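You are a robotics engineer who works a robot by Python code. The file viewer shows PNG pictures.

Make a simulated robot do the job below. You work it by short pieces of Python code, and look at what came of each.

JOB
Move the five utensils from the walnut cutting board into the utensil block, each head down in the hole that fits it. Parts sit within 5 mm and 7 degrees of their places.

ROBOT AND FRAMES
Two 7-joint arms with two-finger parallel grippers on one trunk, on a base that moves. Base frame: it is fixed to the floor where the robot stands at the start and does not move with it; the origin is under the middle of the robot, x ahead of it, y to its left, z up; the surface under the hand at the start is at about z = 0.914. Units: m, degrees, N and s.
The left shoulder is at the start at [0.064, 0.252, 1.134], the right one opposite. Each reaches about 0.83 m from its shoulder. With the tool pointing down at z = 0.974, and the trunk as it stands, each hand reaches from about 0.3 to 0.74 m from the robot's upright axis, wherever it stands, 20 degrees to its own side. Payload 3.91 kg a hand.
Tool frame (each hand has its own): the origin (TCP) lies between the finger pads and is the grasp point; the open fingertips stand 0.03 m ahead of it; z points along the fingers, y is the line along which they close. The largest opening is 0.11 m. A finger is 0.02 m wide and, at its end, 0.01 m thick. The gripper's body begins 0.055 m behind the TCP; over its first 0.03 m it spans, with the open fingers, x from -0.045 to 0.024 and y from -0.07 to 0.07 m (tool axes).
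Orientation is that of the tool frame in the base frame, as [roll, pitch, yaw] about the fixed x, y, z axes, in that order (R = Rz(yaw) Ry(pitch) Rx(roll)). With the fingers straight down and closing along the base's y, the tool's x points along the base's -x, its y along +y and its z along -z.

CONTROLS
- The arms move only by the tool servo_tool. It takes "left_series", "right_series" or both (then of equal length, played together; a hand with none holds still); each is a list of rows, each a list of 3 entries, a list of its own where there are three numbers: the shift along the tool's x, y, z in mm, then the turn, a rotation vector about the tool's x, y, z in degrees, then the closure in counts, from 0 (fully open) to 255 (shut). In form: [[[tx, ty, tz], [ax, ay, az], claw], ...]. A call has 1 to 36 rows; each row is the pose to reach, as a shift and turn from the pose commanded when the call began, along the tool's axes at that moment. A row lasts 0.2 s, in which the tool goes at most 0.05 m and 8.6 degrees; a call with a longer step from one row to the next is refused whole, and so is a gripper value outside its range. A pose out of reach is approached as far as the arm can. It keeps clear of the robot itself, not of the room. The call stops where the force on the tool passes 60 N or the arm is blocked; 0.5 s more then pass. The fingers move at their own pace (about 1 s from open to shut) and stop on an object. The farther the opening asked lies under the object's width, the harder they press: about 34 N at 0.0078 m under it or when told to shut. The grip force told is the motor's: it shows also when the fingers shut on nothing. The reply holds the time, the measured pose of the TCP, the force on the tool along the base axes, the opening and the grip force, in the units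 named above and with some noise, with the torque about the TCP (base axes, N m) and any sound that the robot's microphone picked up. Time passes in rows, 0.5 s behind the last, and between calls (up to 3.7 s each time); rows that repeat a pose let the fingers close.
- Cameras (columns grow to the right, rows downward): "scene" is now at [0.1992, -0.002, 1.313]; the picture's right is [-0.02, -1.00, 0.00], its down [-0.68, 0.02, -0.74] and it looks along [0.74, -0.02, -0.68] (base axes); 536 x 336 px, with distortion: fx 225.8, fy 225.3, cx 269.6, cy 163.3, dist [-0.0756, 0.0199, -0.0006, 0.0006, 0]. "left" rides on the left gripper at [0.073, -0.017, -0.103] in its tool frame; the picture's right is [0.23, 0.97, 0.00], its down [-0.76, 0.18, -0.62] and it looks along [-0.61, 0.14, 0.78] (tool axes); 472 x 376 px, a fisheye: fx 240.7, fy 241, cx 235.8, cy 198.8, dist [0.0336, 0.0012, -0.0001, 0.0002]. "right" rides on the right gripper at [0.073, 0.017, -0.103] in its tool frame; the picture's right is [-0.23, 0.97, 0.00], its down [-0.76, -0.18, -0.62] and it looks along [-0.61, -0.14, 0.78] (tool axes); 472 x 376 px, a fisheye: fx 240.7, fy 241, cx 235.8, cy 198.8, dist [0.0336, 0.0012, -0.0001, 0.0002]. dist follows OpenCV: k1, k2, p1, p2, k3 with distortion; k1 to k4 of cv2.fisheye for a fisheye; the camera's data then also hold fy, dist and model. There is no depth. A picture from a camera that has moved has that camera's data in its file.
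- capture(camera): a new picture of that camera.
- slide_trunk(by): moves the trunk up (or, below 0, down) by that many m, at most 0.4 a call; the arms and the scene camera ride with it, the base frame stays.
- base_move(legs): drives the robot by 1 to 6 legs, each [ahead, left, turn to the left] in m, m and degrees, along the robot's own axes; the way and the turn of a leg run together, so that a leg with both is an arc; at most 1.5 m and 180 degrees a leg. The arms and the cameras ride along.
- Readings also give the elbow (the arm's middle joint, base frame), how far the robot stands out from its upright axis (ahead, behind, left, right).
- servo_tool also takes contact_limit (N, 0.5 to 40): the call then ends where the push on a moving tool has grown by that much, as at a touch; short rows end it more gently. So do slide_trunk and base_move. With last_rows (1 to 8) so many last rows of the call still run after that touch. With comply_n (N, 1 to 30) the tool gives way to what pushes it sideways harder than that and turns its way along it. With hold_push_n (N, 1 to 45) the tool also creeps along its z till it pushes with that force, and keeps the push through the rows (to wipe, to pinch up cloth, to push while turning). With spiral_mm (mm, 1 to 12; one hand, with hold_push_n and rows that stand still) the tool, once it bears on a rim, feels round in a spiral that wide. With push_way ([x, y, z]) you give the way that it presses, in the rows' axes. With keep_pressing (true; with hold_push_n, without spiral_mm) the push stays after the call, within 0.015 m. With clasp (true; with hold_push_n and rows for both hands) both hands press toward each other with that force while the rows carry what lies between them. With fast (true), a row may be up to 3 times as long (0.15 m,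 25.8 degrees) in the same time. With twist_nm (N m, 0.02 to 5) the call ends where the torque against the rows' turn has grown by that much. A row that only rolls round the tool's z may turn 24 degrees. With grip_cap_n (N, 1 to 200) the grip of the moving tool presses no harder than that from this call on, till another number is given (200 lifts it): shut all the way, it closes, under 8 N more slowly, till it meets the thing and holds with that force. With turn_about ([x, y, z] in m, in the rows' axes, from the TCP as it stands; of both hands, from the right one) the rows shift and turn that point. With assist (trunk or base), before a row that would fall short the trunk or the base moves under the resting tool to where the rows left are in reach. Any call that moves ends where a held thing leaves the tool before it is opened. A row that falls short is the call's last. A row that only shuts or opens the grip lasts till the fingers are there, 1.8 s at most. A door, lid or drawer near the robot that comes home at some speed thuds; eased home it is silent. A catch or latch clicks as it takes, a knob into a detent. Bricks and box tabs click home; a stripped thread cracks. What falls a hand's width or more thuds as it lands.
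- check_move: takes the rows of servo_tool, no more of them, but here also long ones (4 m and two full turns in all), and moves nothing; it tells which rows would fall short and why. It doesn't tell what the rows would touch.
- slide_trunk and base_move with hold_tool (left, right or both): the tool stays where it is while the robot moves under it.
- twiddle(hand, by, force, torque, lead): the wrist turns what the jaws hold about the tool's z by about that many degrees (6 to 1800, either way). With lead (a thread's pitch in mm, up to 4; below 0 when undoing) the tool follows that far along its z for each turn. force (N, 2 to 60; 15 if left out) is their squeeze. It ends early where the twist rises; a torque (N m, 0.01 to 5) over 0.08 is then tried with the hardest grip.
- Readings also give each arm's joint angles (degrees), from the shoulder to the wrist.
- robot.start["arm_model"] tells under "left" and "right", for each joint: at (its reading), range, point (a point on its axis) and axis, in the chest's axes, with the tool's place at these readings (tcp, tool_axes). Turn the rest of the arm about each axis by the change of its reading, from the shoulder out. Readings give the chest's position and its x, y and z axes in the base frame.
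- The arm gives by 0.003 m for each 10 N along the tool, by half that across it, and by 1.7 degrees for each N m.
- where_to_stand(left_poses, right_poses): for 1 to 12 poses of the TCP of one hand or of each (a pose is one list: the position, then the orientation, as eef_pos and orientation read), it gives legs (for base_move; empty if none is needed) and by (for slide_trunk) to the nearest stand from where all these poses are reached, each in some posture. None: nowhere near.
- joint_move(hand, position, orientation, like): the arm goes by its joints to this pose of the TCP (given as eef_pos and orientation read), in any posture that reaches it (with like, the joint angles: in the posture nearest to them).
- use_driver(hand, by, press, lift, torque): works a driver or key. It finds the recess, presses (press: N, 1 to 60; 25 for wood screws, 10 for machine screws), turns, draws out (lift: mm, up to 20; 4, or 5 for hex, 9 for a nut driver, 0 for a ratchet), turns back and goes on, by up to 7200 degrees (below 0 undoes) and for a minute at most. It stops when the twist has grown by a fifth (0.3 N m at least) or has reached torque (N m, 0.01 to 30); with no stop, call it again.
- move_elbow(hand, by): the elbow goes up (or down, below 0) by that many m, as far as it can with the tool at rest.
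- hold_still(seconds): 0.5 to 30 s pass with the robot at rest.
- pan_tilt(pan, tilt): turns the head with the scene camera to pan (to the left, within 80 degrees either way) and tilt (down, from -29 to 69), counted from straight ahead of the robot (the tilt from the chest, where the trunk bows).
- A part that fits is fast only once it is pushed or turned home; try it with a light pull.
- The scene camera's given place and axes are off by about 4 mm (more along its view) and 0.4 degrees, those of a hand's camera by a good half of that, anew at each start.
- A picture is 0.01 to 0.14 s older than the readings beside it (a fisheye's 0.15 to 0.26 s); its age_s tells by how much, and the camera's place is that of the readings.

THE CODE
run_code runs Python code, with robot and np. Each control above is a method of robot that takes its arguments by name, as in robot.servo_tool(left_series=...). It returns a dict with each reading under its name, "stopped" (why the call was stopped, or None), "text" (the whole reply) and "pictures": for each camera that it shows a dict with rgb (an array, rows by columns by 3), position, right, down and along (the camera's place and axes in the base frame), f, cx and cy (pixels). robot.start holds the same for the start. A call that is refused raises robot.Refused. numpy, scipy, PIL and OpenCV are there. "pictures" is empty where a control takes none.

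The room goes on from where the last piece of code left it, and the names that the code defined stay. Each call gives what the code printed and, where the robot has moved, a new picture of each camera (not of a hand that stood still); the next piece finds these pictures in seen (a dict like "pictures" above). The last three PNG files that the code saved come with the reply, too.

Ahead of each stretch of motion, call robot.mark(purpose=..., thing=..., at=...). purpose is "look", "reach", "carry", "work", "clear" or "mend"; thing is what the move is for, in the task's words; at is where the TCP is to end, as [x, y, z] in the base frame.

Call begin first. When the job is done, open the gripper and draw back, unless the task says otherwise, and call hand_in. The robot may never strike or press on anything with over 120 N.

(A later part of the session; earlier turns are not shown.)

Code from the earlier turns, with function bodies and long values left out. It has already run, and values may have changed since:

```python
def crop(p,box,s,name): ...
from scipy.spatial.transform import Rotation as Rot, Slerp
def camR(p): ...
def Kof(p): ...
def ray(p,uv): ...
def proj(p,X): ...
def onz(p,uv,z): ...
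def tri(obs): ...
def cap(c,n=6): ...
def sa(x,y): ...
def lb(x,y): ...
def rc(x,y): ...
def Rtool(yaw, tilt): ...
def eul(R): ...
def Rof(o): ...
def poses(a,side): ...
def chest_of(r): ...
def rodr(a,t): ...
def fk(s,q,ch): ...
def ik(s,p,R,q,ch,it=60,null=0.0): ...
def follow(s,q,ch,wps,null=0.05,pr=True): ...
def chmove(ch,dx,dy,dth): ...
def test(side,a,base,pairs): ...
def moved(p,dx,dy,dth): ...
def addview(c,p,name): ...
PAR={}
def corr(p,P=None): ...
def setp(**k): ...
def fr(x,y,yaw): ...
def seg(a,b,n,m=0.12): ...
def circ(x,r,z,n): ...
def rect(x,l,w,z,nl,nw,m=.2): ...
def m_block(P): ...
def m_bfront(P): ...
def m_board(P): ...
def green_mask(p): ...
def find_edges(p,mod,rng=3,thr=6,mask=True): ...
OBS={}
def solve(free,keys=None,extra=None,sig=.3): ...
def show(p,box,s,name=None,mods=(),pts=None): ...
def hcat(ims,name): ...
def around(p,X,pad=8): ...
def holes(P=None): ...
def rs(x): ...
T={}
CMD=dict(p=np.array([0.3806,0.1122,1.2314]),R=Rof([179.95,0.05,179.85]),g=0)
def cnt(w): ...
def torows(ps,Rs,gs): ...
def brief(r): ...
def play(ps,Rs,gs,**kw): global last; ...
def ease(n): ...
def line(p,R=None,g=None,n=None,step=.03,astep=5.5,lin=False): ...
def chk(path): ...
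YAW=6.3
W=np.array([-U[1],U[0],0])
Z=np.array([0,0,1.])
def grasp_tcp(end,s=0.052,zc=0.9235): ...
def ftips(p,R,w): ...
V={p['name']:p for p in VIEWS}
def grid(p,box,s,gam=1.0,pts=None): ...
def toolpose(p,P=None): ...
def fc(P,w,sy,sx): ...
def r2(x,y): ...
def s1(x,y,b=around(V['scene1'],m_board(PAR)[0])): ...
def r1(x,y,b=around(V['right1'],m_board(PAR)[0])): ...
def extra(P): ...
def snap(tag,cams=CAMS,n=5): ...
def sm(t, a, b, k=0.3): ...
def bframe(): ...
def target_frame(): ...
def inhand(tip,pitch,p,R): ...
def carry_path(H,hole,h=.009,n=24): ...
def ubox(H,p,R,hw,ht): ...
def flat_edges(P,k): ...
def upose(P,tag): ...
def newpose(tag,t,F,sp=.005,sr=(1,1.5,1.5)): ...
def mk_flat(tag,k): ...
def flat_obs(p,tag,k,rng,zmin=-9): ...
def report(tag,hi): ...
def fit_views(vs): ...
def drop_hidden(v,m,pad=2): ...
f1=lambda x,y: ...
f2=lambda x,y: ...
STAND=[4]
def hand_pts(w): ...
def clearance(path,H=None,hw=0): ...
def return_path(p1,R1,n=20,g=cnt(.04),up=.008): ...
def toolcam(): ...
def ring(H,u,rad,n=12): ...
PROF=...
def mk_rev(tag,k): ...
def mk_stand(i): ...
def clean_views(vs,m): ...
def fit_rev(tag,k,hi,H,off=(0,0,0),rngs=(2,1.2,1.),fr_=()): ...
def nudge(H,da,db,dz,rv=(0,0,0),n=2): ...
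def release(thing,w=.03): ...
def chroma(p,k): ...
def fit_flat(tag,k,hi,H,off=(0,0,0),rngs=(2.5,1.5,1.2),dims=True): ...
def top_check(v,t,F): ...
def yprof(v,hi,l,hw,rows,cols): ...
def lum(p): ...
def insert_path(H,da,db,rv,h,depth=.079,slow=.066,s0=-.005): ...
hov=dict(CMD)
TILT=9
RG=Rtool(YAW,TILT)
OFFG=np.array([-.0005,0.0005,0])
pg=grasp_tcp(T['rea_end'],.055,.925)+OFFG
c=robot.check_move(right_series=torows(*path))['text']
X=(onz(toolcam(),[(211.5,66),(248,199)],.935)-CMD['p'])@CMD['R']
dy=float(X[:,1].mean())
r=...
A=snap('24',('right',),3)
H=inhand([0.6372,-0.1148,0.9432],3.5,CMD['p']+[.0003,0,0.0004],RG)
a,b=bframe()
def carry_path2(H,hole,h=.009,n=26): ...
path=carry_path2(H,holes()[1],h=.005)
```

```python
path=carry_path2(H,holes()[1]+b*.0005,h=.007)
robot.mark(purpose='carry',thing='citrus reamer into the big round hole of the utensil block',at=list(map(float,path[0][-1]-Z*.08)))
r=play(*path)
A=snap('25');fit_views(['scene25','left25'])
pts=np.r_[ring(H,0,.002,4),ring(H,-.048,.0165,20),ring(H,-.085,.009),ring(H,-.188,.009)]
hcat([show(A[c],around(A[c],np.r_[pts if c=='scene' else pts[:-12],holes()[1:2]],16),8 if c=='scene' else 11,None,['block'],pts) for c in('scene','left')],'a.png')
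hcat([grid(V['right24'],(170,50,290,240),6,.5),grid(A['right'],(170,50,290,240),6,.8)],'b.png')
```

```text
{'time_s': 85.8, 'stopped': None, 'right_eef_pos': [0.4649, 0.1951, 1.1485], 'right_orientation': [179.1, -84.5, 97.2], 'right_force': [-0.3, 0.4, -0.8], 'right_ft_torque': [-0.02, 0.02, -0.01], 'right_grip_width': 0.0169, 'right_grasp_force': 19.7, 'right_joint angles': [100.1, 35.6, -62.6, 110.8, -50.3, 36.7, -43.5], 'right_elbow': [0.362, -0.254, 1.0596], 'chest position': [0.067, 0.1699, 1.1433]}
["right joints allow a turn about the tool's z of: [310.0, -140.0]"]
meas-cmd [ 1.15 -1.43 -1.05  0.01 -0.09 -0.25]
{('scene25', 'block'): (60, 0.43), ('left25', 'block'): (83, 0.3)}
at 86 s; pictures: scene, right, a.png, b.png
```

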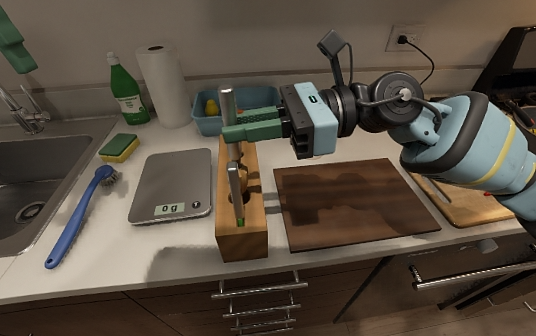

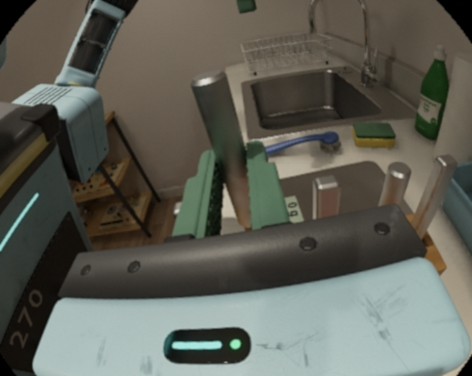

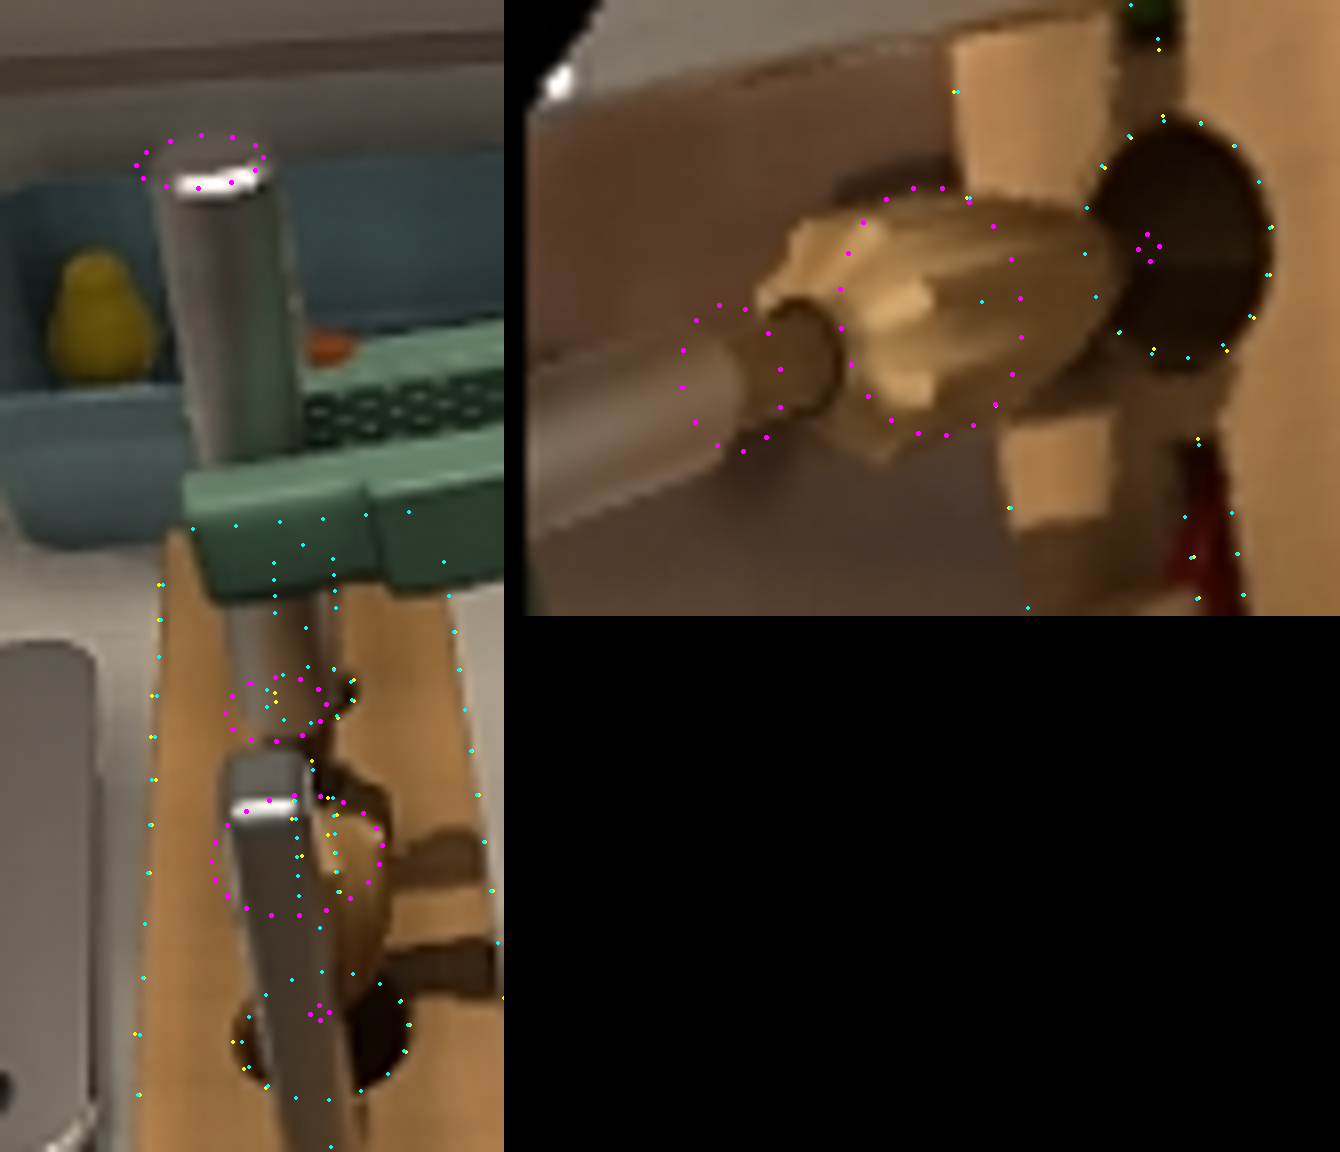

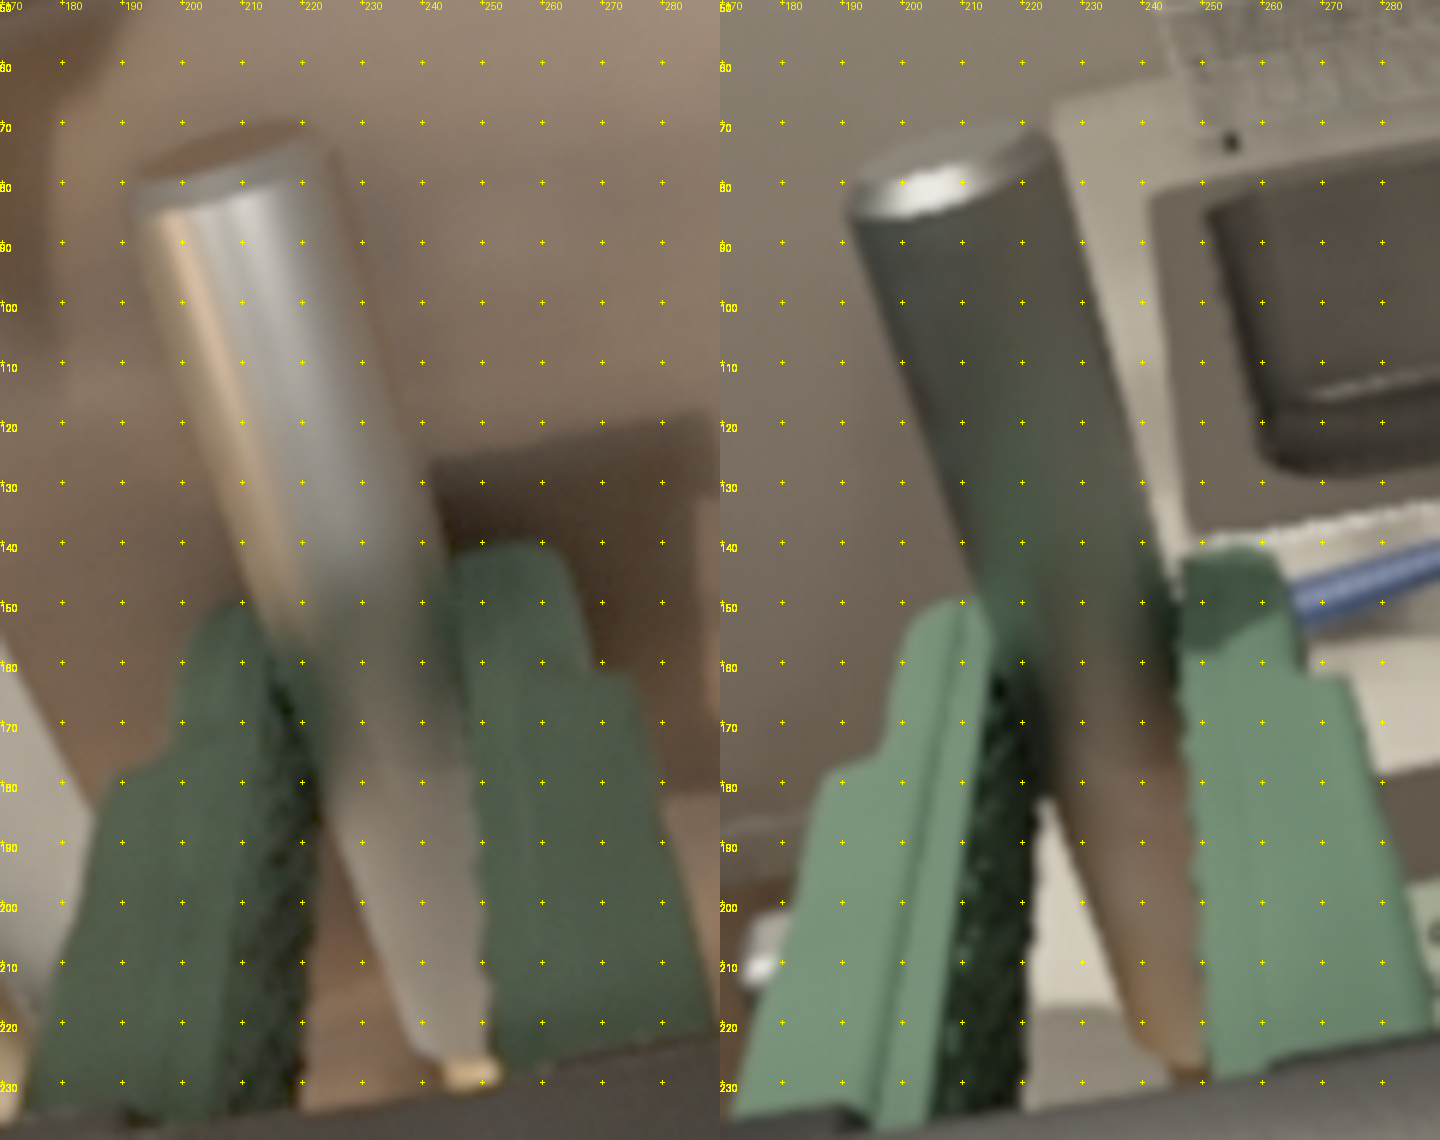

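```python
for i,(u,rr) in enumerate(((-.012,.0075),(-.018,.0098),(-.024,.0115),(-.03,.013),(-.036,.014),(-.042,.015),(-.05,.016))):setp(**{f'rea_r{i}':(rr,.0015)})
PROF['rea']=[(u,f'rea_r{i}') for i,u in enumerate((-.012,-.018,-.024,-.03,-.036,-.042,-.05))]+[(u,'hand_r') for u in np.r_[np.linspace(-.09,-.112,6),np.linspace(-.148,-.18,7)]]
vs=['scene25','left25'];m='rea25'
newpose(m,CMD['p']+CMD['R']@H['t']+[.001,-.0018,0],CMD['R']@H['F'],sp=.003,sr=(.6,1.,.7));mk_rev(m,'rea');clean_views(vs,m)
for rng in(1.5,1.2,1):
    for v in vs:
        e=find_edges(V[v],m,rng,thr=3,mask=False);i=e[:,0]%20
        OBS[(v,m)]=e[i>=7] if v=='scene25' else e[i<13]
    st,sd=solve([f'u_{m}_{i}' for i in(1,2,4,5)]+sorted({x[1] for x in PROF['rea']}),[(v,m) for v in vs])
print(st,np.round(list(sd.values()),4));t,F=report(m,1)
hcat([show(V['scene25'],(210,80,265,215),8,None,['block',m]),show(V['left25'],(0,40,75,90),14,None,['block',m],np.array([t-F[:,0]*u for u in np.linspace(0,.1,11)]))],'a.png')
```

```text
{('scene25', 'block'): (36, 0.29), ('left25', 'block'): (45, 0.19)}
{('scene25', 'rea25'): (25, 0.3), ('left25', 'rea25'): (23, 0.18)} [0.0002 0.0004 0.0028 0.0028 0.0001 0.0005 0.0003 0.0003 0.0003 0.0005 0.0003 0.0003]
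tip-hole along,left,up mm [0.82 0.26 7.  ] rot about along,left,up [ 0.36 -0.03  0.  ]
at 86 s; pictures: a.png
```

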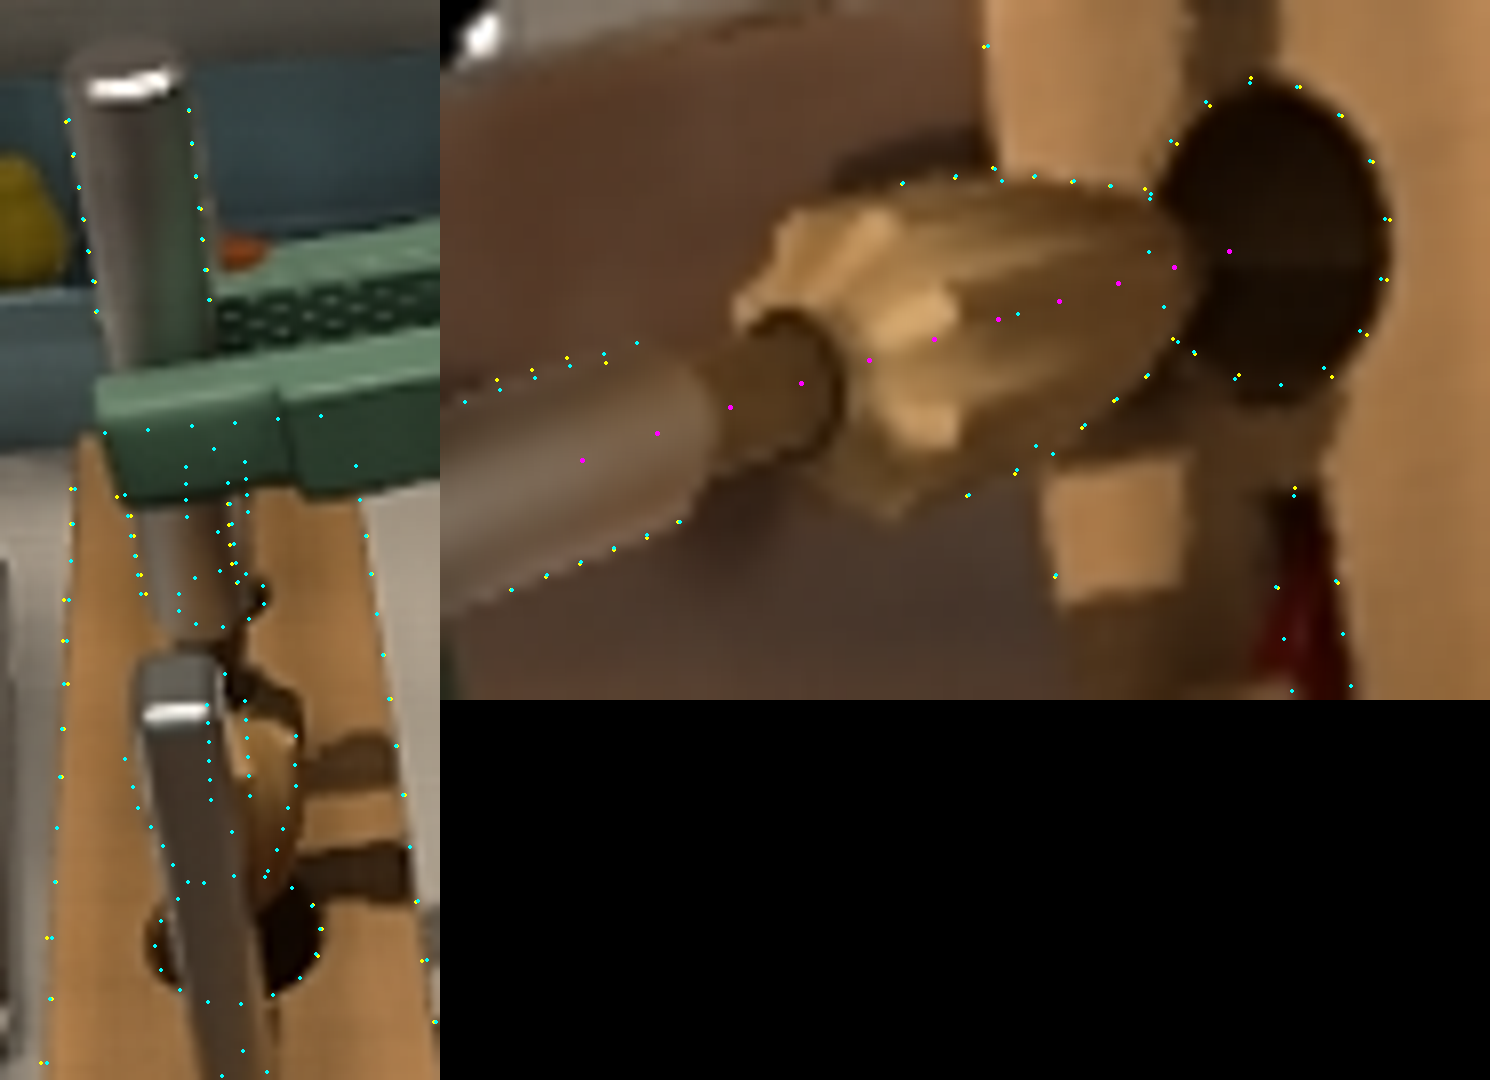

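```python
hov=dict(CMD)
path=insert_path(H,-.8,1.0,(0,0,0),.008)
r=play(*path,contact_limit=3)
print('went down',hov['p'][2]-r['right_eef_pos'][2])
A=snap('26',n=3)
hcat([show(A['scene'],(200,110,290,220),7),show(A['left'],(0,5,110,115),7)],'a.png')
```

```text
{'time_s': 91.4, 'stopped': "stopped in row 25 (right hand): the force on the tool changed by as much as was asked; the commanded pose now lies on the row's line, as far along as the tool got", 'right_eef_pos': [0.4642, 0.196, 1.0685], 'right_orientation': [178.5, -84.5, 97.9], 'right_force': [-0.3, -0.3, -0.2], 'right_ft_torque': [0.02, -0.05, -0.02], 'right_grip_width': 0.0169, 'right_grasp_force': 19.4, 'right_joint angles': [89.2, 35.8, -63.3, 110.8, -52.5, 36.2, -53.1], 'right_elbow': [0.3442, -0.2553, 1.0118], 'chest position': [0.0669, 0.1699, 1.1433]}
["right joints allow a turn about the tool's z of: [320.0, -130.0]", "stopped in row 25 (right hand): the force on the tool changed by as much as was asked; the commanded pose now lies on the row's line, as far along as the tool got"]
went down 0.08105480546927102
at 91 s; pictures: scene, right, a.png
```

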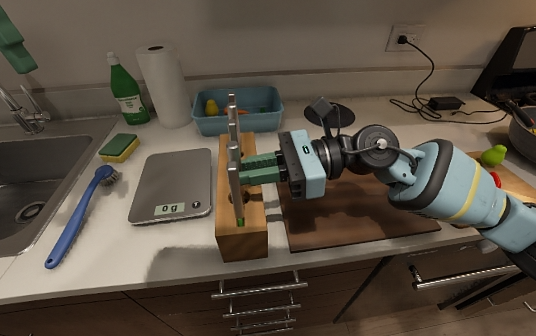

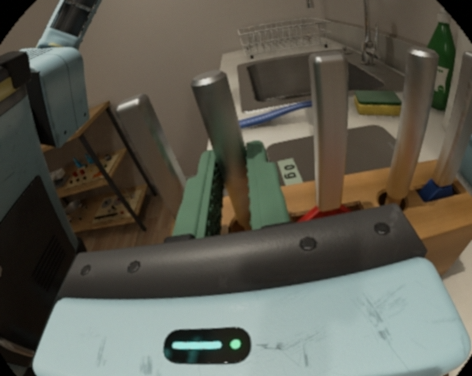

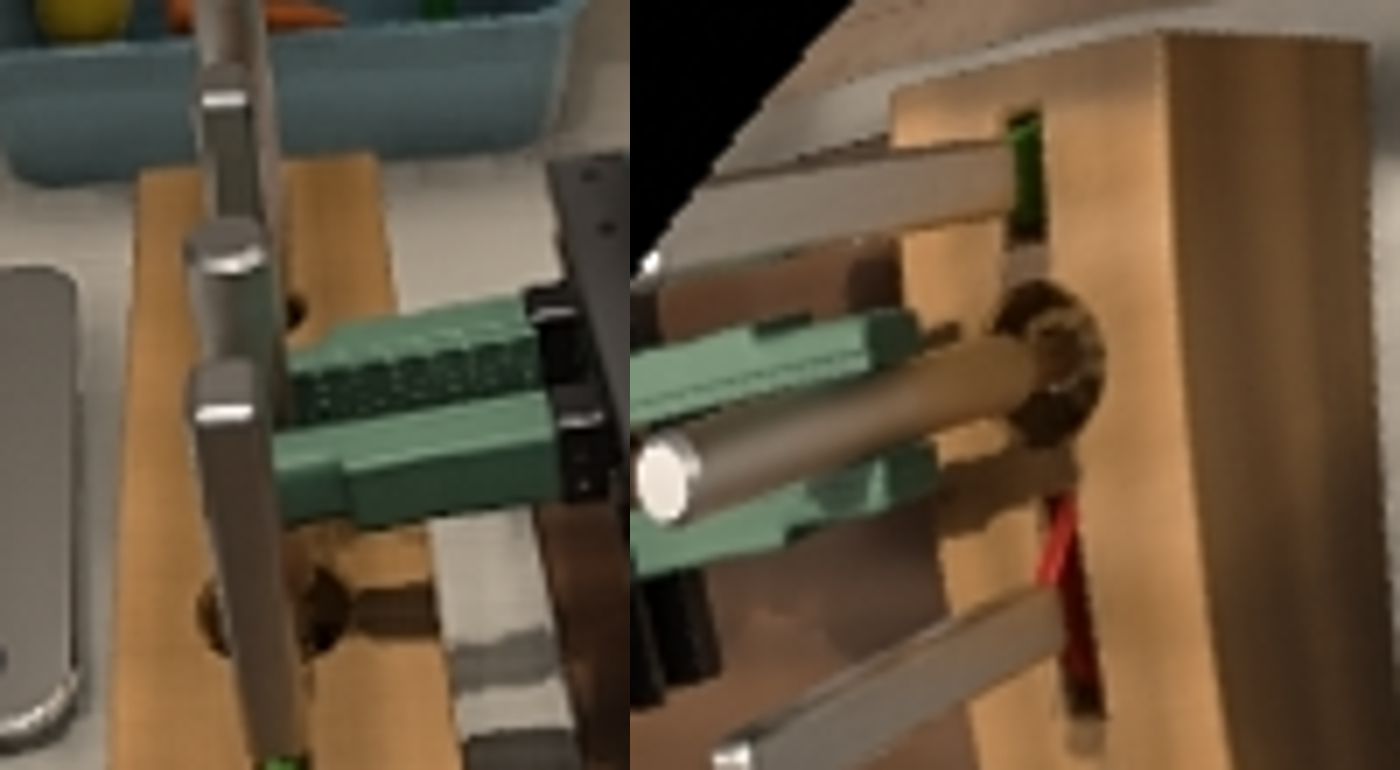

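```python
CMD['R']=path[1][-1];CMD['p']=np.r_[path[0][-1][:2],r['right_eef_pos'][2]]
a,b=bframe();p=CMD['p'];t_=np.arange(1,9)/8
ps=[p]+list(p-np.outer(sm(t_,0,1,.4),b)*.14+np.outer(sm(t_,.3,1,.4),Z)*.04)
robot.mark(purpose='clear',thing='citrus reamer and utensil block',at=list(map(float,ps[-1])))
r=play(ps,[CMD['R']]*9,[cnt(.028)]*6+[cnt(.06)]*3)
A=snap('27',n=5);STAND.append(1)
vs=['scene27','left27','right27'];fit_views(vs);clean_views(vs,None)
pts=np.array([h+Z*z+a*s*.009 for h in holes() for z in(.012,.06,.115) for s in(-1,1)])
hcat([show(A['scene'],(200,85,290,240),6,None,[],pts),show(A['left'],(0,5,110,195),5,None,[],pts)],'a.png')
grid(A['right'],(110,60,420,250),4,.8,np.r_[pts,m_block(PAR)[0]]).save('b.png')
hcat([show(V[v],(0,0,536,336),1) for v in('scene1','scene27')],'c.png')
print([round(PAR[f'v_scene27_{i}']*1e3,1) for i in range(6)],[round(PAR[f'v_left27_{i}']*1e3,1) for i in range(6)])
```

```text
{'time_s': 93.7, 'stopped': None, 'right_eef_pos': [0.4794, 0.0588, 1.1097], 'right_orientation': [178.7, -84.5, 97.8], 'right_force': [0.9, -0.5, 0.7], 'right_ft_torque': [0.04, 0.0, -0.02], 'right_grip_width': 0.0595, 'right_grasp_force': 0.0, 'right_joint angles': [84.5, 51.2, -48.0, 109.5, -38.0, 53.9, -59.9], 'right_elbow': [0.2872, -0.3257, 1.0286], 'chest position': [0.067, 0.1699, 1.1433]}
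["right joints allow a turn about the tool's z of: [290.0, -130.0]"]
meas-cmd [ 0.57  0.45  1.2   0.02 -0.12 -0.05]
{('scene27', 'block'): (64, 0.28), ('left27', 'block'): (83, 0.36), ('right27', 'block'): (45, 0.36)}
{('scene27', 'block'): (38, 0.21), ('left27', 'block'): (41, 0.18), ('right27', 'block'): (26, 0.16)}
[np.float64(-0.3), np.float64(0.4), np.float64(0.6), np.float64(-0.6), np.float64(-0.1), np.float64(-0.1)] [np.float64(0.0), np.float64(-0.2), np.float64(-0.4), np.float64(0.6), np.float64(-0.1), np.float64(-0.1)]
at 94 s; pictures: scene, right, a.png, b.png, c.png
```

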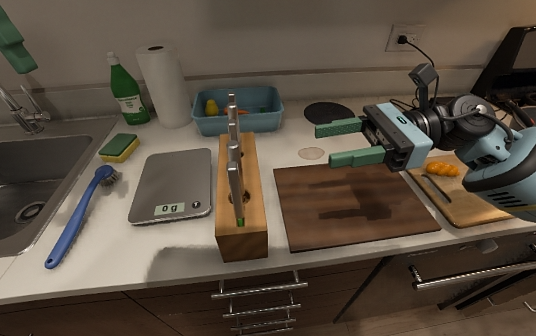

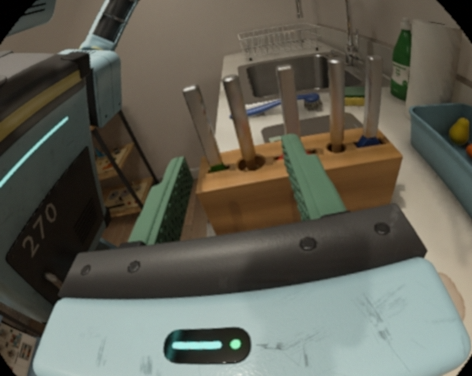

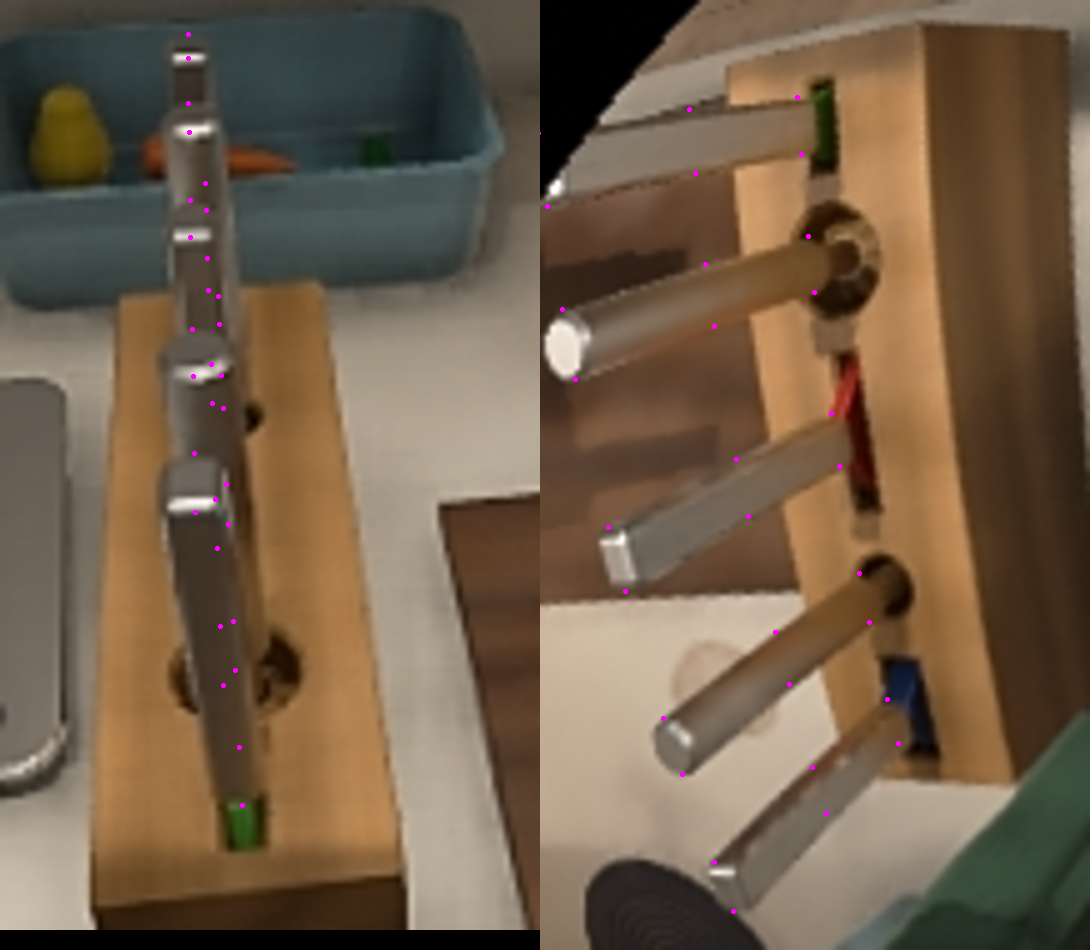

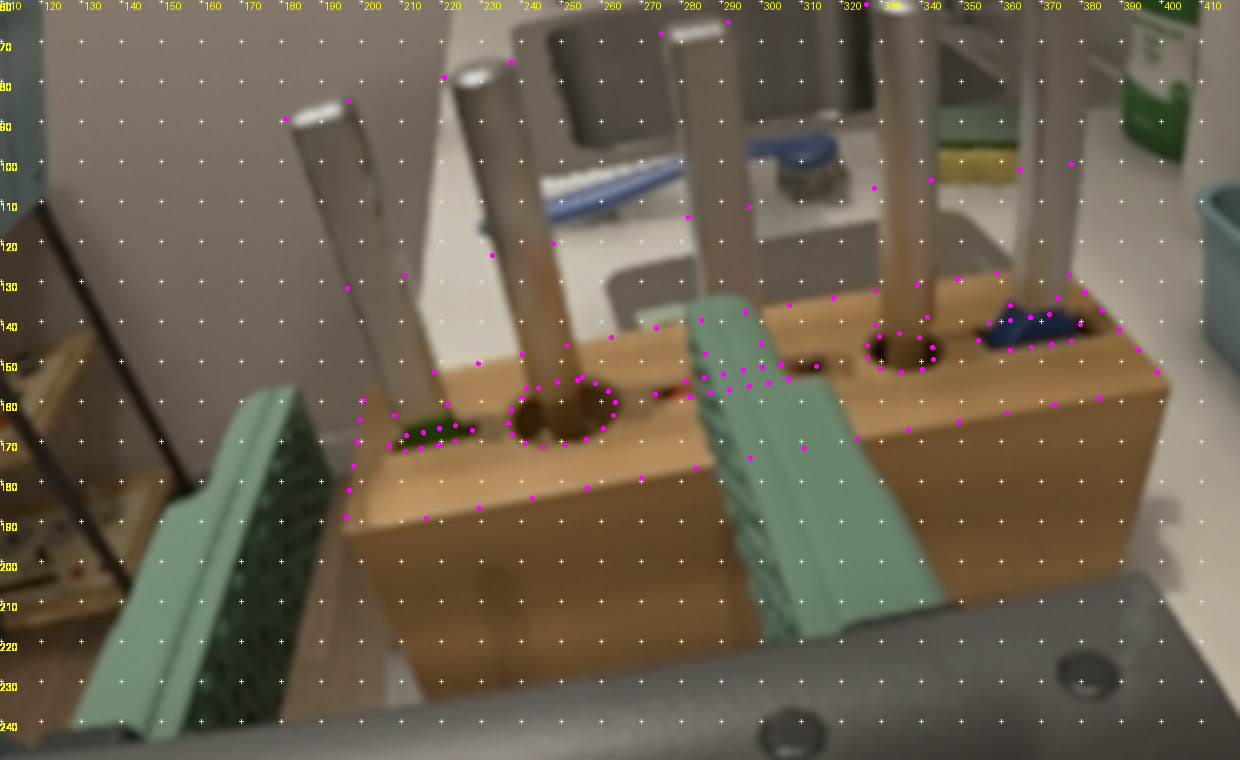

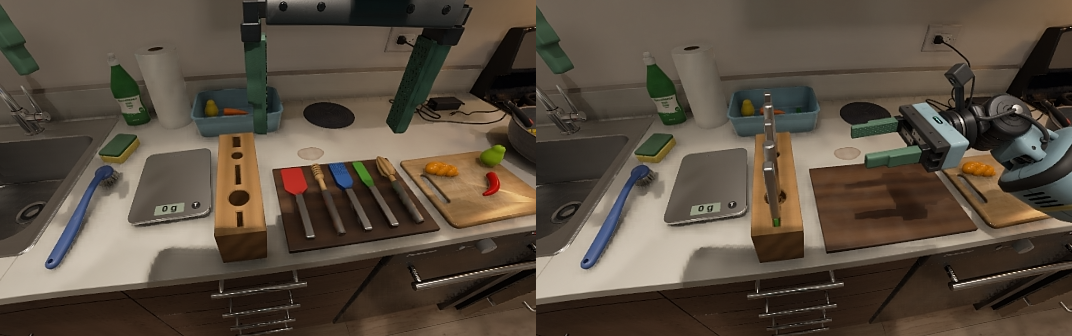

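Request:
hand_in()

```text
Handed in.
```

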